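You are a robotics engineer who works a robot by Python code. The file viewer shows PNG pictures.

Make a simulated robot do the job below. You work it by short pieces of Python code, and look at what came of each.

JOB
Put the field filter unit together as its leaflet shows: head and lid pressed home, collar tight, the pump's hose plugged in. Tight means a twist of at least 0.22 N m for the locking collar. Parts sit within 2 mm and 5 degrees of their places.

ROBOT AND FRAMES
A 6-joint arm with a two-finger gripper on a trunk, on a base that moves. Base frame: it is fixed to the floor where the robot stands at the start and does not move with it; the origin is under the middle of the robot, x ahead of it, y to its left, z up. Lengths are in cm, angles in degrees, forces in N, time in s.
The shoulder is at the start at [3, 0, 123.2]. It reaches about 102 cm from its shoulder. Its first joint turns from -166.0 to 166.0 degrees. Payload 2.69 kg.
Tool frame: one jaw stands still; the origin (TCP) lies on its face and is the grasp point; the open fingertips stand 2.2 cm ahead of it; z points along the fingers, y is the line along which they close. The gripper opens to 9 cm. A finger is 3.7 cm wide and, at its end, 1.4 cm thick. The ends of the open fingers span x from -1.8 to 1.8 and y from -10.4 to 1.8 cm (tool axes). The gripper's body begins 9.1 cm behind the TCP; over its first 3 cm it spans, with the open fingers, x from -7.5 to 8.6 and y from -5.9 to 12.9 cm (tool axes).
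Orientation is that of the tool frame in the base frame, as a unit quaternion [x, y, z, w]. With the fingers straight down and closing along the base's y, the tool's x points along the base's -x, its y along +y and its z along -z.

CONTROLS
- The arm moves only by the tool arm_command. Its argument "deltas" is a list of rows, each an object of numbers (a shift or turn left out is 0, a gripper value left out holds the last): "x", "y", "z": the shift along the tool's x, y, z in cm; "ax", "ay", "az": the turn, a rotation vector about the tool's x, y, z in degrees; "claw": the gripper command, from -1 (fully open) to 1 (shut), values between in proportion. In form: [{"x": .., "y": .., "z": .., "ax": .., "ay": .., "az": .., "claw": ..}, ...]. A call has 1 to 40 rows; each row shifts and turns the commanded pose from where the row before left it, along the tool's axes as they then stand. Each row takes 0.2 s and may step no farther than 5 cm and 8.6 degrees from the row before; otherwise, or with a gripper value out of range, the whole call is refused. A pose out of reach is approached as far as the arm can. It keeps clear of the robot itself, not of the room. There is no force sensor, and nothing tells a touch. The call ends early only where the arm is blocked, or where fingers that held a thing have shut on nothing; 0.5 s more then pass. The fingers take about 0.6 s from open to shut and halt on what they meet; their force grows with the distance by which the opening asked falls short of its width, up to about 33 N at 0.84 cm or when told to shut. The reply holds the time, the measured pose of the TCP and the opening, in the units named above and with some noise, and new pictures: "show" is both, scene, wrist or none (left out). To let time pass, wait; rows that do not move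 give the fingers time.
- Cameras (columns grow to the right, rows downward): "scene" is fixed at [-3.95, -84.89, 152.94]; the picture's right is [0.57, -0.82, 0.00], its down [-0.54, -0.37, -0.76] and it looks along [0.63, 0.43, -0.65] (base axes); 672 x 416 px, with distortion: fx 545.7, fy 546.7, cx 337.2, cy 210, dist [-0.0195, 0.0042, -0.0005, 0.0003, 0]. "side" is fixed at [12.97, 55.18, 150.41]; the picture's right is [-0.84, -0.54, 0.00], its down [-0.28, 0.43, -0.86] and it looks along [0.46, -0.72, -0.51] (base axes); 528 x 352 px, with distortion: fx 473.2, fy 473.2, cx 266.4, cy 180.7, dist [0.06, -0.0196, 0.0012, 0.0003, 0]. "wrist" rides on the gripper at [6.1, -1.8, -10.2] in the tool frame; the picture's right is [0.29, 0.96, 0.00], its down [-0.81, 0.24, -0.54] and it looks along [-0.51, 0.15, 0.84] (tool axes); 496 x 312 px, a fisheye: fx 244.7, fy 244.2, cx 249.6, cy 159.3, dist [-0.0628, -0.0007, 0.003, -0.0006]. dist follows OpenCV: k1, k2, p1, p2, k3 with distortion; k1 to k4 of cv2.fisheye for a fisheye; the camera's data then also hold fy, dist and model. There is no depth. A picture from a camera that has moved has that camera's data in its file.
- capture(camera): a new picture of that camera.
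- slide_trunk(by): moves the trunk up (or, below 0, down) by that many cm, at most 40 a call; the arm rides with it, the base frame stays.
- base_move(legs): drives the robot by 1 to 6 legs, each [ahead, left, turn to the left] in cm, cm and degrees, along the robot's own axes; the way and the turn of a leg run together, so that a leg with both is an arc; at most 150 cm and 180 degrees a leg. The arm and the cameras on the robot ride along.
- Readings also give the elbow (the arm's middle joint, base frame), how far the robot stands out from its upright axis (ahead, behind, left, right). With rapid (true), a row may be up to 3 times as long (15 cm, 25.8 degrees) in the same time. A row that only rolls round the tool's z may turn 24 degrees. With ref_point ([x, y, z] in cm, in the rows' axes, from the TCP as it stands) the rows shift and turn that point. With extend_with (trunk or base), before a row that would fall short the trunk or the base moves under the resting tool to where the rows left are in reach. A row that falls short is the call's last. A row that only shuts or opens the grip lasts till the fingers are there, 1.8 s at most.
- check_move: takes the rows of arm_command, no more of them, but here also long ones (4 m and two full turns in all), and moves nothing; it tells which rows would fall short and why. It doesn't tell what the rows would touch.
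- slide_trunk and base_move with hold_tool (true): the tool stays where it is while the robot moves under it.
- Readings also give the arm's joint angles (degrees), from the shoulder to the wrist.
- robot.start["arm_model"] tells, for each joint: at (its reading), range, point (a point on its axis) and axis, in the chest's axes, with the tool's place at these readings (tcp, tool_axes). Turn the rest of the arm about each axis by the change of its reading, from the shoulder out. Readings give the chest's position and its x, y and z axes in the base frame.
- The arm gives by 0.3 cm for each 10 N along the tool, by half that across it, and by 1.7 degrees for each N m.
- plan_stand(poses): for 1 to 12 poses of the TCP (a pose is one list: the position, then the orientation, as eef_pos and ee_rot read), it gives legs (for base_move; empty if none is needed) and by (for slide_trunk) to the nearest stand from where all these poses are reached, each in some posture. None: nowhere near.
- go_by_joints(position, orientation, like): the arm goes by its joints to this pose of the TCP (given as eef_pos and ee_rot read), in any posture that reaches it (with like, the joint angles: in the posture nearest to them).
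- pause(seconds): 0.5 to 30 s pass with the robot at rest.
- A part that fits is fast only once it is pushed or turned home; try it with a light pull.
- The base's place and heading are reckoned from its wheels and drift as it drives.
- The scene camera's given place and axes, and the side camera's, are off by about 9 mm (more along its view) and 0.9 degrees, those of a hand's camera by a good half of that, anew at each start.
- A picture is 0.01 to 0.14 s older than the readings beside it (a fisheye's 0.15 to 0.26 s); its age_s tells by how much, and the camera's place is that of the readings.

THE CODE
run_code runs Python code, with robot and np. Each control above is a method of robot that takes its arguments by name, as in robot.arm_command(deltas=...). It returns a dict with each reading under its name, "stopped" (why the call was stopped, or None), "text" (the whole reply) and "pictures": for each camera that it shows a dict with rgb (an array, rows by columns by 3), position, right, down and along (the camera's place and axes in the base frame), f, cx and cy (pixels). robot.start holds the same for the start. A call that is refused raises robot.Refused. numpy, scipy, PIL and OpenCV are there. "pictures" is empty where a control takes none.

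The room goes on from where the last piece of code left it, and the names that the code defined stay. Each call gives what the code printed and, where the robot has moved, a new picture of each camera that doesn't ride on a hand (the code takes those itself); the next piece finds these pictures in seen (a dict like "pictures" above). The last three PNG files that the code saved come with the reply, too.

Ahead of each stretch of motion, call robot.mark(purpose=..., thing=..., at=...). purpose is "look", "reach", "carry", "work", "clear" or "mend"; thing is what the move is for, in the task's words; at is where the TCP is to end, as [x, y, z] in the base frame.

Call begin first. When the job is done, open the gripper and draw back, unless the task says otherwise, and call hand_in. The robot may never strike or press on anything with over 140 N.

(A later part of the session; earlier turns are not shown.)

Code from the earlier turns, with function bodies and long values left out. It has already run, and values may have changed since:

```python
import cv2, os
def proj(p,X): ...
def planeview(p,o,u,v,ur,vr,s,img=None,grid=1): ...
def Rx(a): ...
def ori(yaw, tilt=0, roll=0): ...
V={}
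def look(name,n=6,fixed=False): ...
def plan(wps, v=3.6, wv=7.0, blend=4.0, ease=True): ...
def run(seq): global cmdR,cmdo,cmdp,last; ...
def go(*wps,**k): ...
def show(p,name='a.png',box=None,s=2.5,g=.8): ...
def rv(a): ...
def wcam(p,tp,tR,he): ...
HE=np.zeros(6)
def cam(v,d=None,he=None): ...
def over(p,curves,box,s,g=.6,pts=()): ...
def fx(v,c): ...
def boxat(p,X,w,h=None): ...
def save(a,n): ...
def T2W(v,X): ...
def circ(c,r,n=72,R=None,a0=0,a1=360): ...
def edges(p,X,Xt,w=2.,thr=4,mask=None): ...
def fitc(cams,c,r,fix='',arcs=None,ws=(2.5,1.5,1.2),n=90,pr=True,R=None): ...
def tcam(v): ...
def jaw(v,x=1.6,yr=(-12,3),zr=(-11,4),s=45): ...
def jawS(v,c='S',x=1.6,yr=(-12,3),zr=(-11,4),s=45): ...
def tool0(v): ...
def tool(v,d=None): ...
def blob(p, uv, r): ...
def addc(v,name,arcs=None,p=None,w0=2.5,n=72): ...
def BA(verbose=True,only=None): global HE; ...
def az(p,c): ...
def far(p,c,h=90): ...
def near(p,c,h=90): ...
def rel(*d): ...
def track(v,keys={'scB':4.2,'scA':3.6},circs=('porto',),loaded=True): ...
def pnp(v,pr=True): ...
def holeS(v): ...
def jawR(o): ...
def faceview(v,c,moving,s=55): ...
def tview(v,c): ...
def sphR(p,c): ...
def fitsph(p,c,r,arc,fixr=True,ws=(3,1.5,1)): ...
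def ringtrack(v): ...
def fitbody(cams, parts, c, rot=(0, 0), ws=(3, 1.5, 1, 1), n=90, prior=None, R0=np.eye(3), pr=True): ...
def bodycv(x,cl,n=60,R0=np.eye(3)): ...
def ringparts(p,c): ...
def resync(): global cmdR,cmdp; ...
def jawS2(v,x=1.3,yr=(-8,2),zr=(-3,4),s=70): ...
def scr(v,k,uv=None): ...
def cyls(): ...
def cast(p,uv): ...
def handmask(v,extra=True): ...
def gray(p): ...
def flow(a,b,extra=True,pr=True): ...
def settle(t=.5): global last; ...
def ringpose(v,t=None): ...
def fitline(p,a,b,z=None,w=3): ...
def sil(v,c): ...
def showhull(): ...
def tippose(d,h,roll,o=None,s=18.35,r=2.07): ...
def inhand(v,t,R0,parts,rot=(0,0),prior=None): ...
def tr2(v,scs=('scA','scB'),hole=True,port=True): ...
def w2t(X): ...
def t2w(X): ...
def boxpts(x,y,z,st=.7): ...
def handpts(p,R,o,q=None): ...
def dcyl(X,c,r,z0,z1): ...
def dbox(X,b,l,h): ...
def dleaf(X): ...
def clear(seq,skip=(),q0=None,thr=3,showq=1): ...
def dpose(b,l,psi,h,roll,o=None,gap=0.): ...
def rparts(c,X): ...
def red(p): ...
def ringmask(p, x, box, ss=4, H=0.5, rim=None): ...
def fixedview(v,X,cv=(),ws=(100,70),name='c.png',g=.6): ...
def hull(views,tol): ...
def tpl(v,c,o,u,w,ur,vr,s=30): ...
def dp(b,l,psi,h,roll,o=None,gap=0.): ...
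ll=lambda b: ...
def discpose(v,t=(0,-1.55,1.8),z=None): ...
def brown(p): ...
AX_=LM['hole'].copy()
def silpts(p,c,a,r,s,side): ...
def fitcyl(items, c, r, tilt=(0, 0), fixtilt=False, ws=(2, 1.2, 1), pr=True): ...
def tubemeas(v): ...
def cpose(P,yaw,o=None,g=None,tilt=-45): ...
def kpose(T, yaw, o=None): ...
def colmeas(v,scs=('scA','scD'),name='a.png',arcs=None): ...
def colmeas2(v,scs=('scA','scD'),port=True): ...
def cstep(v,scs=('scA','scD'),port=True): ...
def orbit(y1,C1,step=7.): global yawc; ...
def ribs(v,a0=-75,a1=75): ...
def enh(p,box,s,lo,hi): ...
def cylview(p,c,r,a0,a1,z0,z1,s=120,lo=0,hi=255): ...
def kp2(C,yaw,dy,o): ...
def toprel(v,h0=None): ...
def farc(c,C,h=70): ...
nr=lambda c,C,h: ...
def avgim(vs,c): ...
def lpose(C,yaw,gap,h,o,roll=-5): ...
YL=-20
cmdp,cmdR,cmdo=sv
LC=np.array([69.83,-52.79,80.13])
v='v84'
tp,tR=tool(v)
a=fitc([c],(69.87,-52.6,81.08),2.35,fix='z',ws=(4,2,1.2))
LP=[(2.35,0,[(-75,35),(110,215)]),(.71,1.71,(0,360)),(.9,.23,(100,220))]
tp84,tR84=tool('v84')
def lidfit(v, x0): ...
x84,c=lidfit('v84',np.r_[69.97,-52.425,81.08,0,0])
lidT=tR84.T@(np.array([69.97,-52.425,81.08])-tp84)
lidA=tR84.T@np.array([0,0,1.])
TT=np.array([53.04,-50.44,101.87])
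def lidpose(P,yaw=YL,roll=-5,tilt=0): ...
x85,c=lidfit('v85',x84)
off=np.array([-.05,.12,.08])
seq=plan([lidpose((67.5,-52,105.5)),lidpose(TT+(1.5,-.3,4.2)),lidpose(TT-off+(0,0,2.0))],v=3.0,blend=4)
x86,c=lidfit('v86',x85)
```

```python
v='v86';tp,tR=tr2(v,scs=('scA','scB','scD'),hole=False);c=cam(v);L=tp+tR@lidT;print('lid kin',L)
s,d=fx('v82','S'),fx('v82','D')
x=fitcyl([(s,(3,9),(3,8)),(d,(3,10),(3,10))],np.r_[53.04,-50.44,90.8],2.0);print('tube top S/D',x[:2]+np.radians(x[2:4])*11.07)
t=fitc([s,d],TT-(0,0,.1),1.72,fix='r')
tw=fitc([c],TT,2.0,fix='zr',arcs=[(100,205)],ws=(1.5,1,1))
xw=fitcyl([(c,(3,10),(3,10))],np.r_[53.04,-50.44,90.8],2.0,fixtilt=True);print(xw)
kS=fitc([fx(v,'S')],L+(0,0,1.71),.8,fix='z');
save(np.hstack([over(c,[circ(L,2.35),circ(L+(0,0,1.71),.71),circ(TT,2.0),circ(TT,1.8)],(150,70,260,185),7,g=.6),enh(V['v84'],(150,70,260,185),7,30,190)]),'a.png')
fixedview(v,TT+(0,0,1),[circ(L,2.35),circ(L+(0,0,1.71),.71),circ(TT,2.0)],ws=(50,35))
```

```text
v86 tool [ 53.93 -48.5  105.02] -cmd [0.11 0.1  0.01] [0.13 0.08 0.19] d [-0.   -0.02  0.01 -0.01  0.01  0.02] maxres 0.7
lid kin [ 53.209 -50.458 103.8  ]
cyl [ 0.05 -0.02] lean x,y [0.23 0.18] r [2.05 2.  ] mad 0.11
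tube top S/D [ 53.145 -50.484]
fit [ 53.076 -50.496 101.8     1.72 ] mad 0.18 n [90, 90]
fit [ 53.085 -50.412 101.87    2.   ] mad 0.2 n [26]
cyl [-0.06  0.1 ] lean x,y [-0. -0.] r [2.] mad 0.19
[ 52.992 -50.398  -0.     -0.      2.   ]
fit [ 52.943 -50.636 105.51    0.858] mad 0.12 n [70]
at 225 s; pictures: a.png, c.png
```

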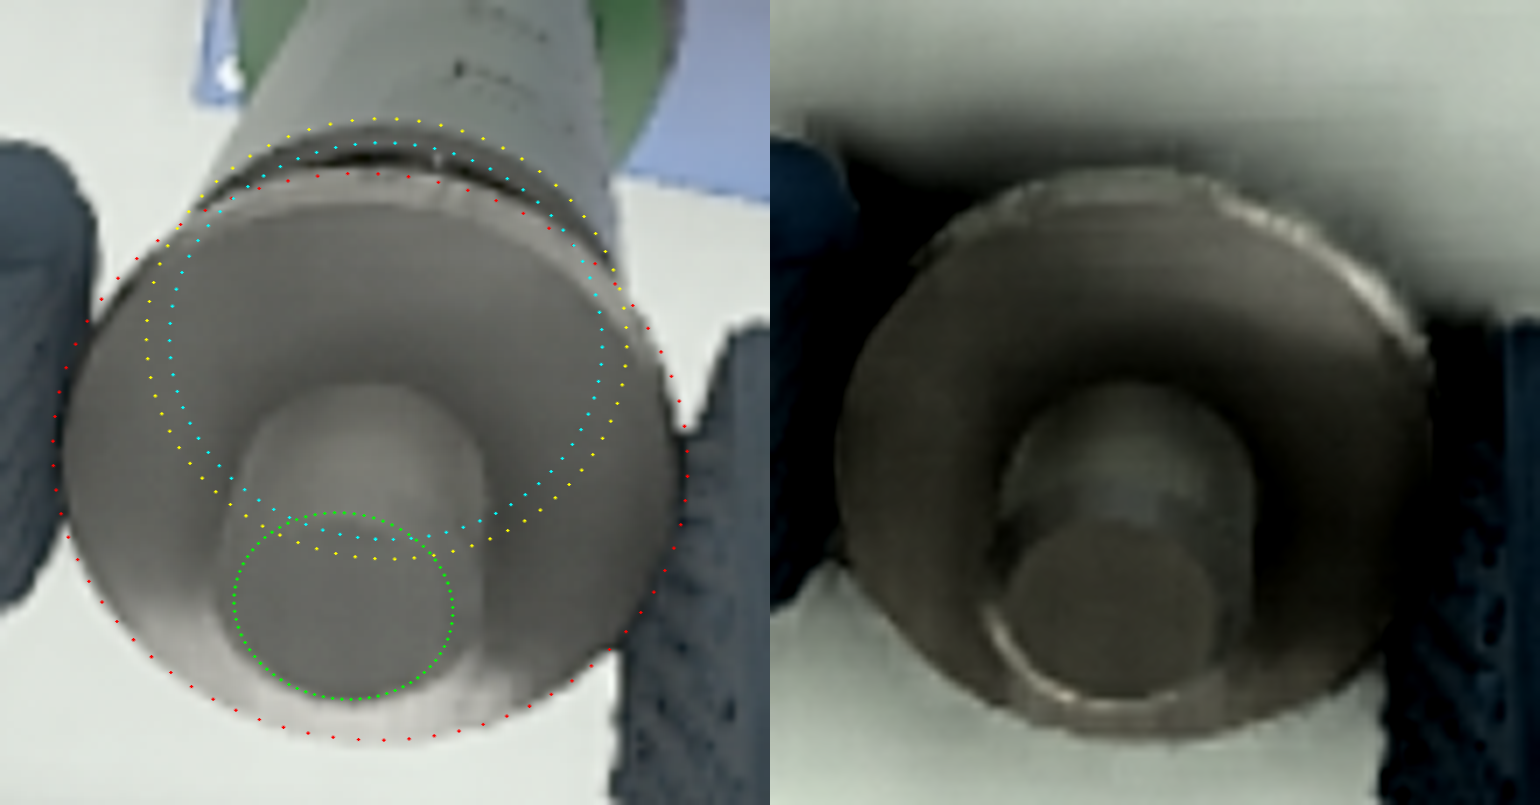

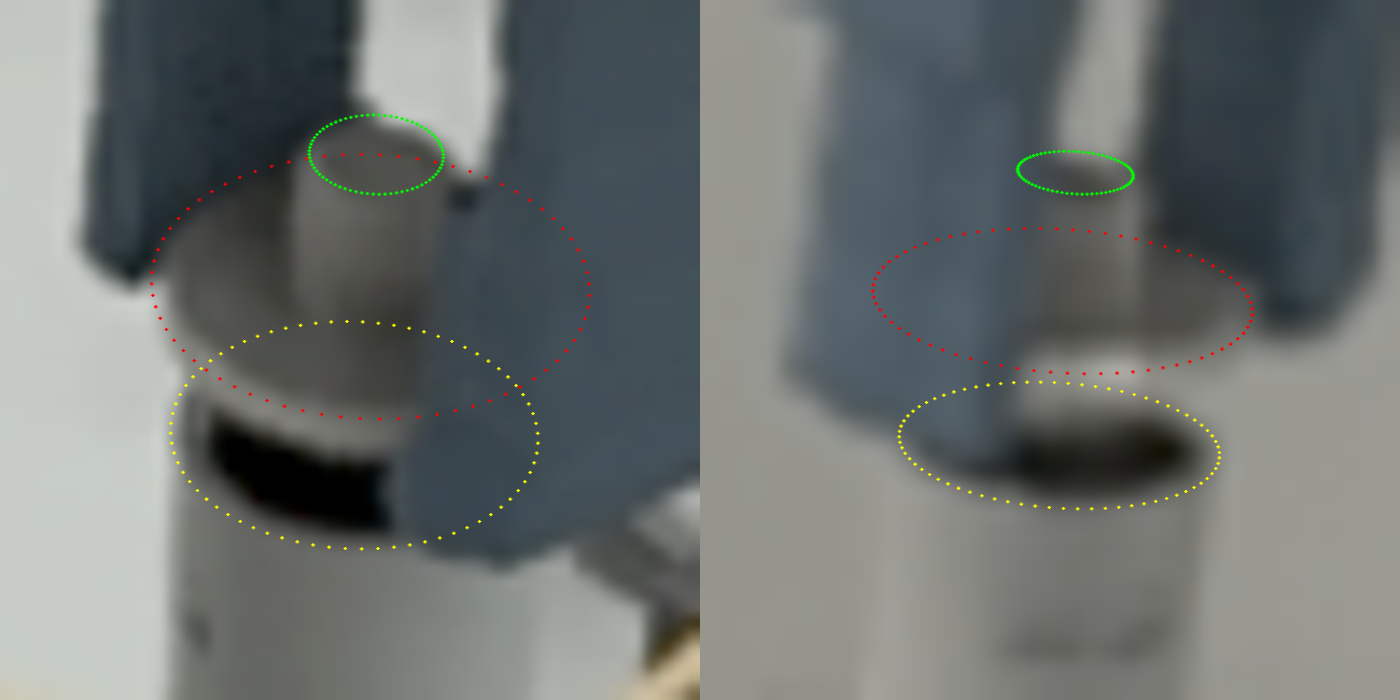

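```python
def lstep(v,sh=True):
    look(v,8,fixed=True);tp,tR=tr2(v,scs=('scA','scB','scD'),hole=False);L=tp+tR@lidT;print('   lid kin',L.round(3),'cmd',(cmdp+cmdR@lidT).round(3))
    # shift of the lid in the hand camera against v86
    g=lambda u:cv2.GaussianBlur(V[u]['f32'].astype(np.float32).mean(2),(0,0),.7)
    for nm,(r,dz,al) in dict(far=(2.33,.1,(-75,35)),near=(2.2,.23,(115,205))).items():
        o=[fitc([wcam(V[u],tp84,tR84,HE)],np.array([69.97,-52.425,81.08+dz]),r,fix='xyr',arcs=[al],pr=False,ws=(2.5,1.5,1))[2] for u in('v86',v)];print('   in-hand dz',nm,round(o[1]-o[0],3),end='')
    print()
    if sh:
        save(np.hstack([enh(V[u],(150,70,260,185),7,20,170) for u in('v86',v)]),'a.png');fixedview(v,TT+(0,0,1),ws=(50,35))
    return L
go((rel(-.11,.02,-.6),),(rel(-.11,.02,-1.25),),v=.35,blend=.1);settle();L=lstep('v87')
```

```text
t 226.4 cmd [ 53.7  -48.58 103.76] eef-cmd [-0.12  0.17  0.04] cam-cmd [0.08 0.11 0.09] rot [ 0.11 -0.09  0.39] [ 0.1  -0.11  0.28] open 4.51 q [45.9, 14.2, 0.0, 112.0, 5.5, 56.0, -29.0] chest [17.56, -17.33, 108.15]  
t 226.9 cmd [ 53.7  -48.58 103.76] eef-cmd [-0.12  0.17  0.04] cam-cmd [0.08 0.11 0.1 ] rot [0.13 0.04 0.17] [ 0.13 -0.08  0.26] open 4.51 q [45.9, 14.2, 0.0, 112.0, 5.5, 56.0, -28.9] chest [17.56, -17.33, 108.15]  
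v87 tool [ 53.72 -48.42 103.87] -cmd [0.02 0.17 0.11] [ 0.15 -0.02  0.21] d [ 0.04  0.03  0.04  0.02  0.   -0.01] maxres 0.8
   lid kin [ 53.006 -50.373 102.646] cmd [ 52.98 -50.54 102.54]
   in-hand dz far -0.007   in-hand dz near 0.006
at 227 s; pictures: scene, side, a.png, c.png
```

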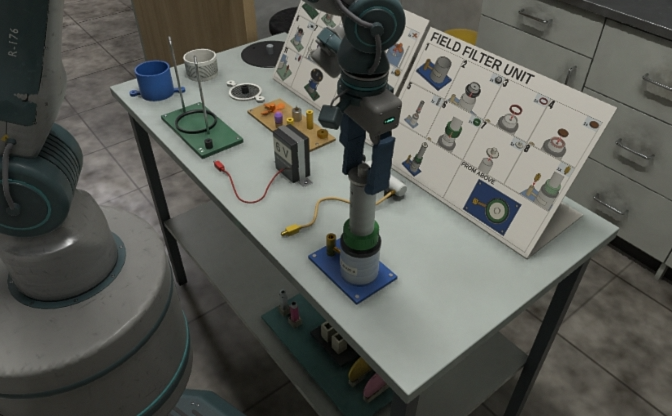

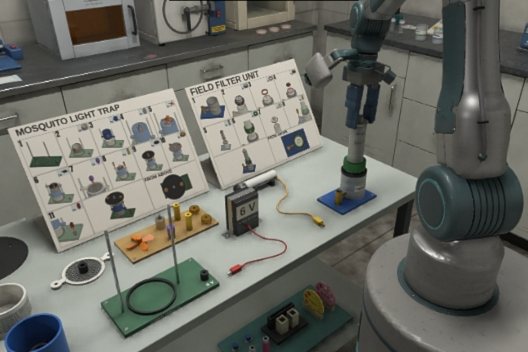

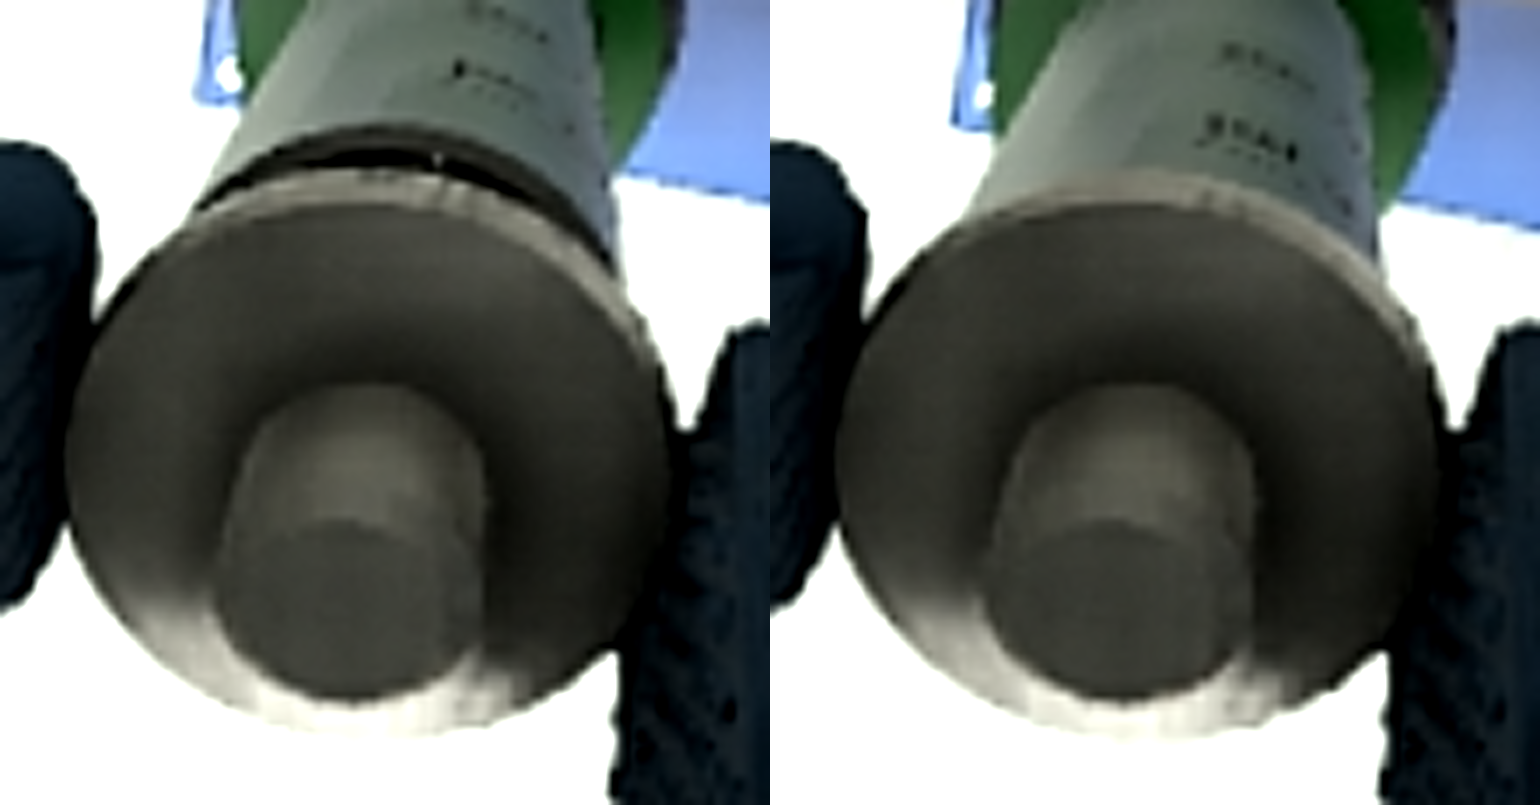

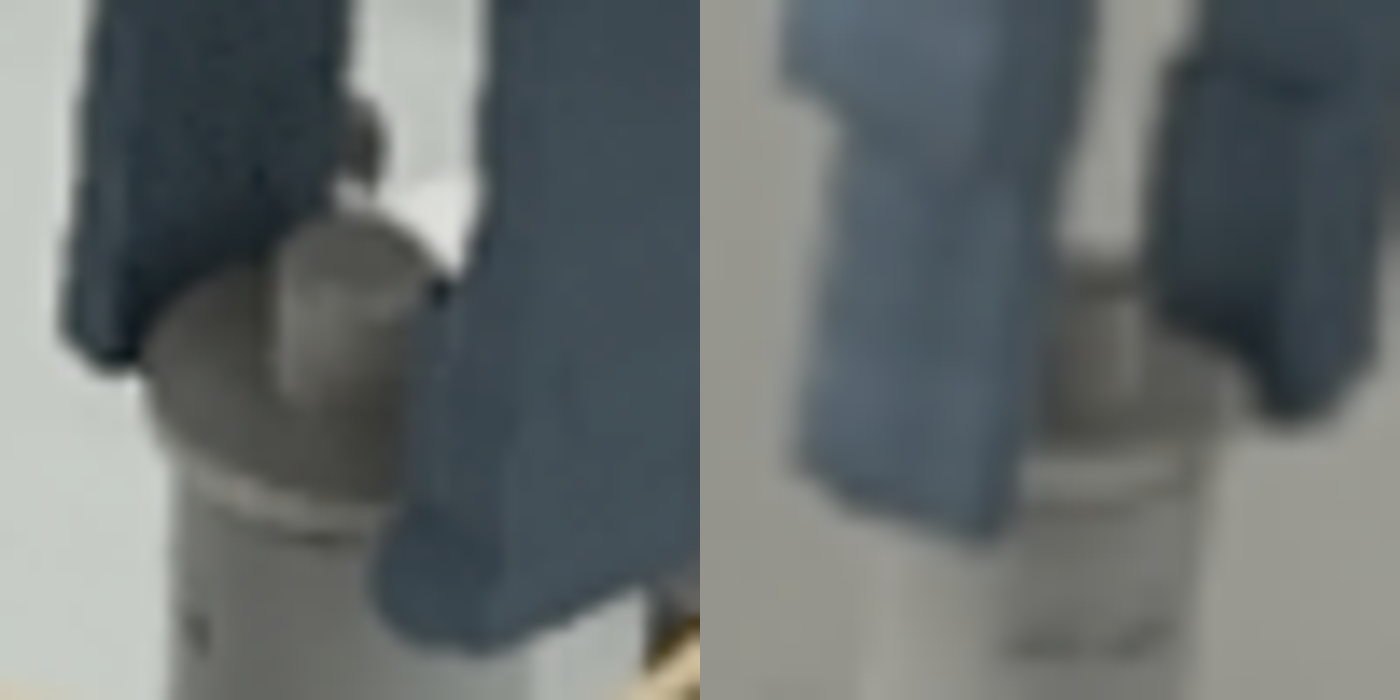

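```python
robot.mark(purpose='work',thing='lid',at=list(map(float,rel(0,0,-.45))))
go((rel(.04,-.03,-.25),),(rel(.04,-.03,-.8),),v=.25,blend=.05);settle();L=lstep('v88')
```

```text
t 228.0 cmd [ 53.74 -48.61 102.96] eef-cmd [0.14 0.05 0.44] cam-cmd [0.13 0.13 0.47] rot [-0.21  0.1   0.17] [-0.13  0.04  0.19] open 4.51 q [45.8, 14.8, 0.0, 112.1, 5.3, 55.3, -28.8] chest [17.51, -17.24, 108.22]  
t 228.5 cmd [ 53.74 -48.61 102.96] eef-cmd [0.14 0.05 0.44] cam-cmd [0.13 0.13 0.47] rot [-0.21  0.1   0.17] [-0.14  0.06  0.17] open 4.51 q [45.8, 14.9, 0.0, 112.0, 5.3, 55.3, -28.7] chest [17.48, -17.22, 108.21]  
v88 tool [ 53.8  -48.46 103.43] -cmd [0.06 0.15 0.48] [-0.14  0.11  0.18] d [-0.07  0.06  0.02  0.04  0.03  0.01] maxres 0.6
   lid kin [ 53.082 -50.423 102.221] cmd [ 53.02 -50.57 101.74]
   in-hand dz far -0.012   in-hand dz near 0.014
at 229 s; pictures: scene, side, a.png, c.png
```

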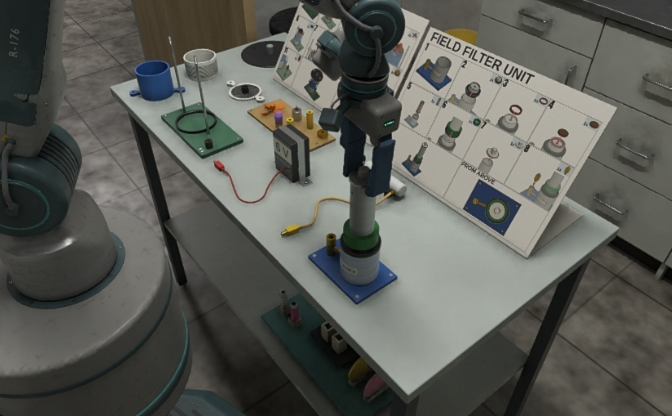

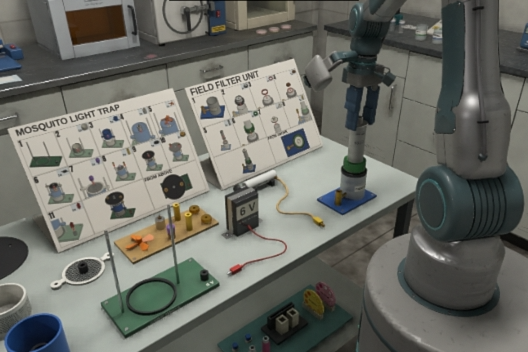

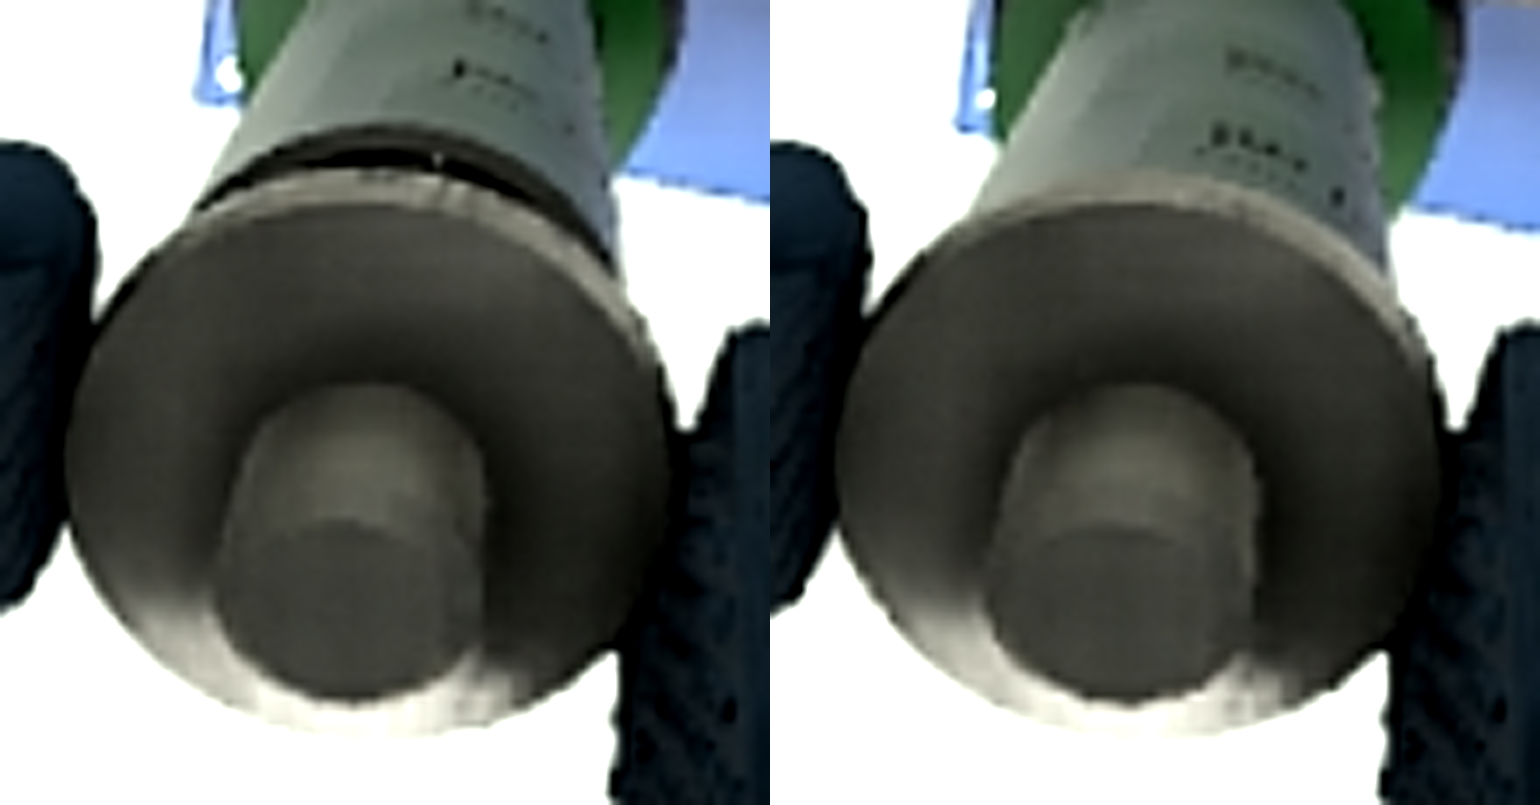

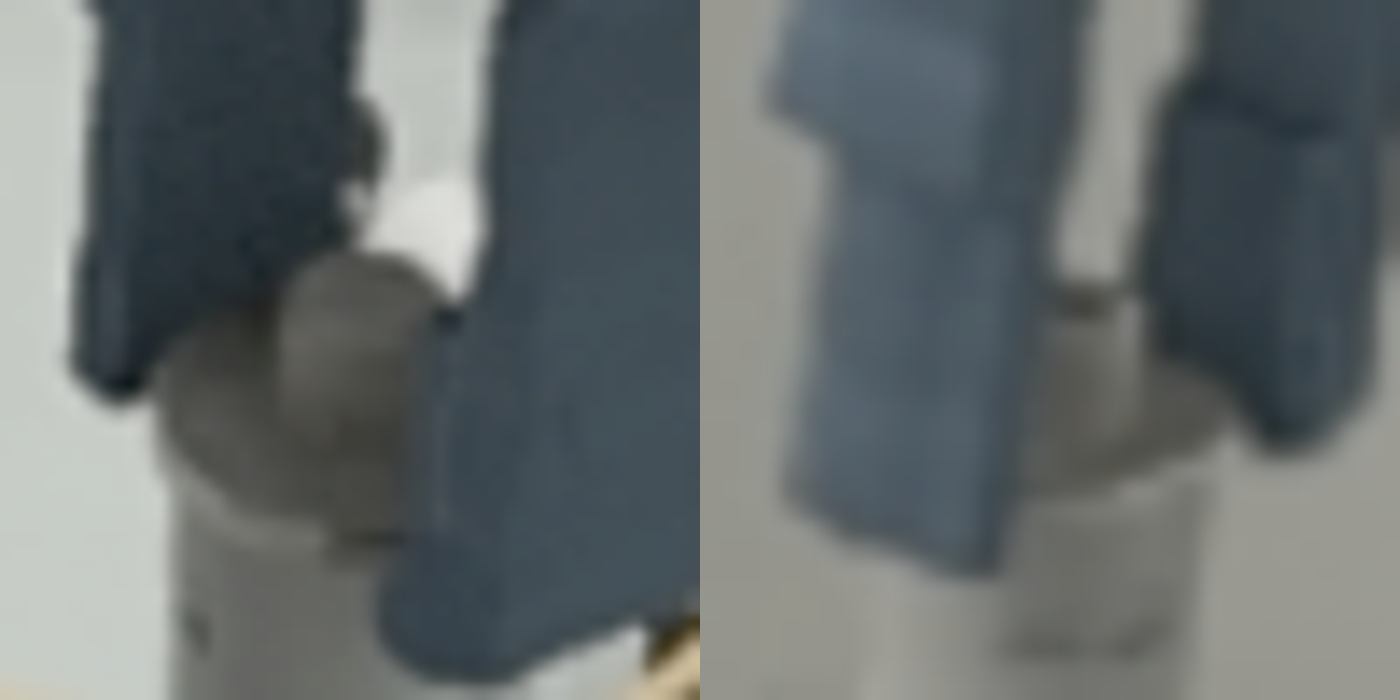

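```python
go((rel(0,0,-.55),),v=.25);settle();L=lstep('v89')
```

```text
t 229.4 cmd [ 53.74 -48.61 102.41] eef-cmd [0.13 0.06 0.99] cam-cmd [0.01 0.14 1.03] rot [-0.25 -0.13  0.16] [-0.19 -0.02  0.24] open 4.51 q [45.8, 14.9, 0.0, 112.1, 5.3, 55.0, -28.8] chest [17.35, -17.17, 108.21]  
t 229.9 cmd [ 53.74 -48.61 102.41] eef-cmd [0.13 0.06 0.99] cam-cmd [0.01 0.14 1.02] rot [-0.25 -0.13  0.16] [-0.21 -0.05  0.23] open 4.51 q [45.8, 14.9, 0.0, 112.1, 5.4, 55.0, -28.8] chest [17.35, -17.18, 108.2]  
v89 tool [ 53.81 -48.49 103.45] -cmd [0.06 0.12 1.04] [-0.21 -0.06  0.18] d [-0.01  0.02  0.03  0.02  0.03 -0.02] maxres 0.7
   lid kin [ 53.092 -50.455 102.237] cmd [ 53.02 -50.57 101.19]
   in-hand dz far -0.015   in-hand dz near 0.022
at 230 s; pictures: scene, side, a.png, c.png
```

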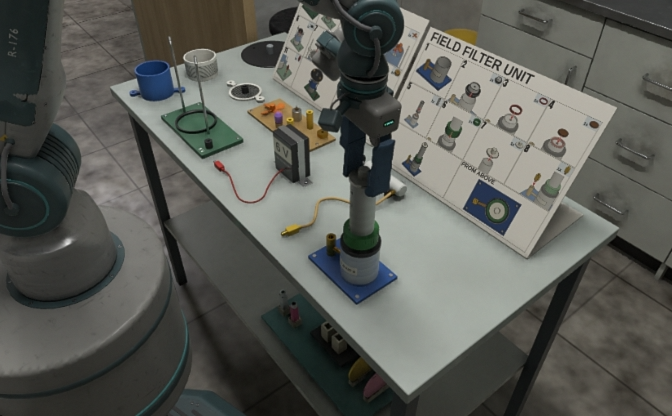

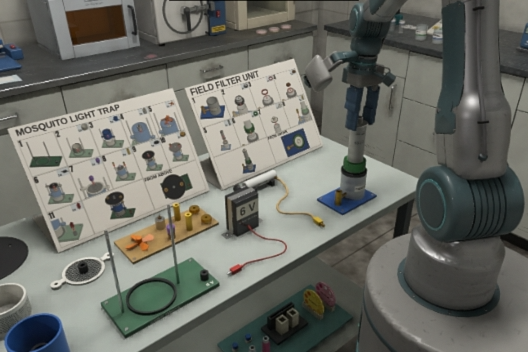

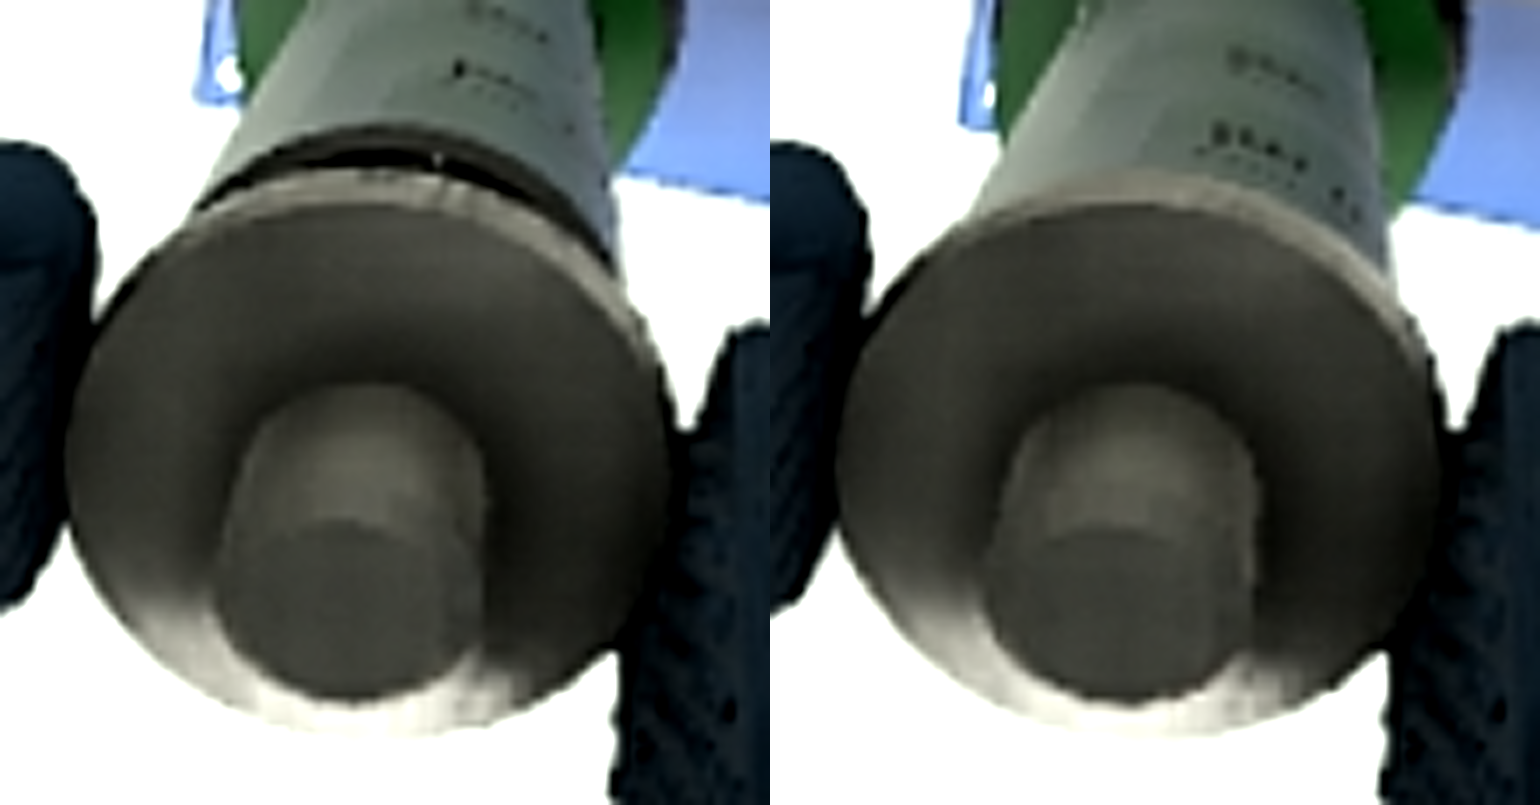

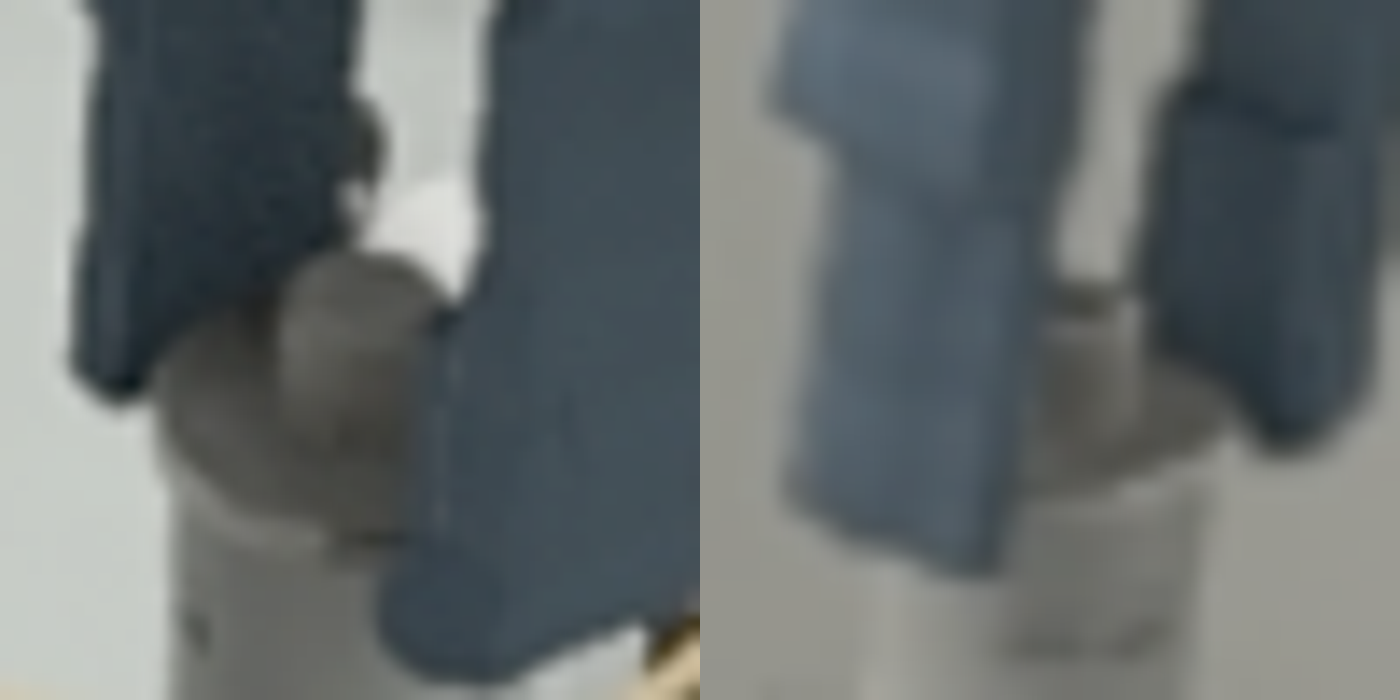

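```python
go((rel(0,0,-.25),),v=.25)
go((rel(0,0,1.42),),v=.4);settle();L=lstep('v90')
```

```text
t 230.3 cmd [ 53.74 -48.61 102.16] eef-cmd [0.13 0.07 1.22] cam-cmd [0.07 0.11 1.29] rot [-0.61 -0.18  0.15] [-0.58 -0.31  0.14] open 4.51 q [45.8, 14.8, 0.0, 112.3, 5.2, 54.6, -28.7] chest [17.33, -17.15, 108.21]  
t 231.5 cmd [ 53.74 -48.61 103.58] eef-cmd [ 0.13  0.05 -0.21] cam-cmd [ 0.02 -0.01 -0.21] rot [-0.44  0.14  0.17] [-0.44  0.24  0.15] open 4.51 q [45.7, 14.6, 0.0, 112.3, 5.0, 55.1, -28.5] chest [17.62, -17.29, 108.1]  
t 232.0 cmd [ 53.74 -48.61 103.58] eef-cmd [ 0.13  0.05 -0.21] cam-cmd [ 0.02 -0.02 -0.21] rot [-0.44  0.14  0.17] [-0.42  0.26  0.16] open 4.51 q [45.7, 14.6, 0.0, 112.4, 5.0, 55.0, -28.5] chest [17.65, -17.3, 108.11]  
v90 tool [ 53.78 -48.48 103.41] -cmd [ 0.04  0.13 -0.16] [-0.39  0.22  0.18] d [-0.04  0.11  0.05  0.03  0.02  0.01] maxres 0.6
   lid kin [ 53.058 -50.45  102.211] cmd [ 53.02 -50.57 102.36]
   in-hand dz far 0.034   in-hand dz near 0.039
at 232 s; pictures: scene, side, a.png, c.png
```

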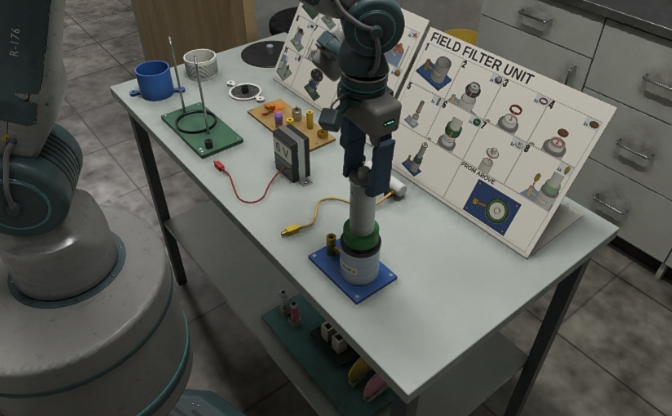

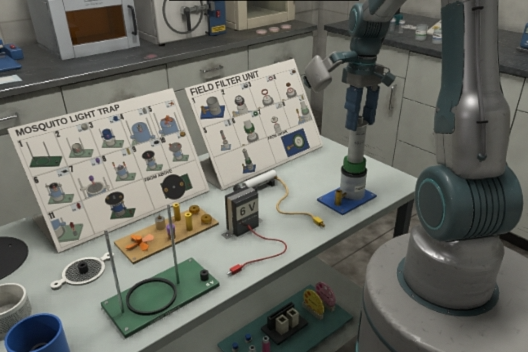

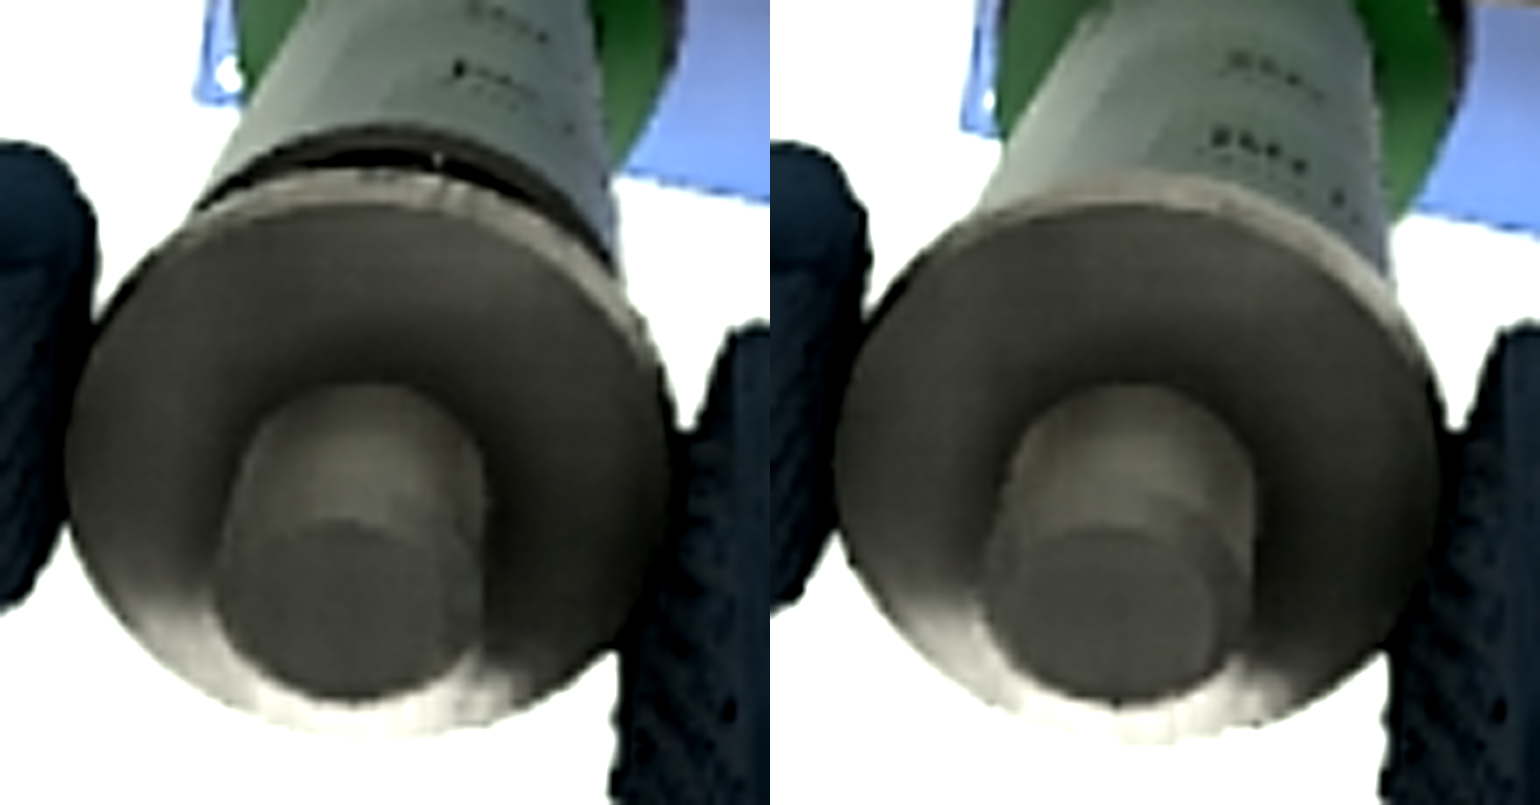

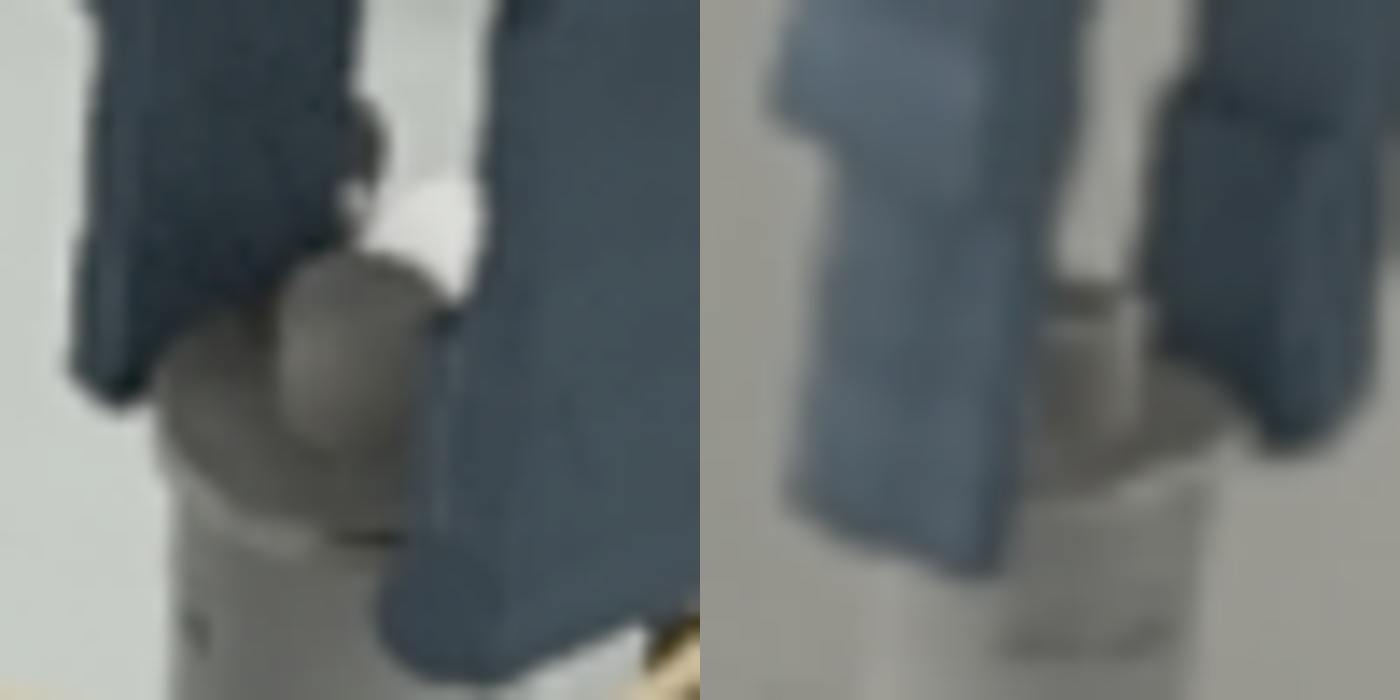

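```python
P0=np.array([55.3,-33.25,80.85])
pv=['v59','v69','v47','v50','v86']
cs=[cam(v) for v in pv]+[fx('v82','S'),fx('v82','D'),cam('v25')]
ims=[]
for c in cs:
    w=int(np.linalg.norm(proj(c,P0)[0]-proj(c,P0+np.array(c['right'])*8)[0]))
    ims.append(cv2.resize(over(c,[],boxat(c,P0,w),420/w,1.0,pts=[P0]),(420,420)))
save(np.vstack([np.hstack(ims[:4]),np.hstack(ims[4:])]),'a.png')
save(np.hstack([planeview(c,(0,0,81.6),(1,0,0),(0,-1,0),(51,60),(30.5,36),60,grid=1) for c in (cs[0],cs[1],cs[3])]),'b.png')
```

```text
at 232 s; pictures: a.png, b.png
```

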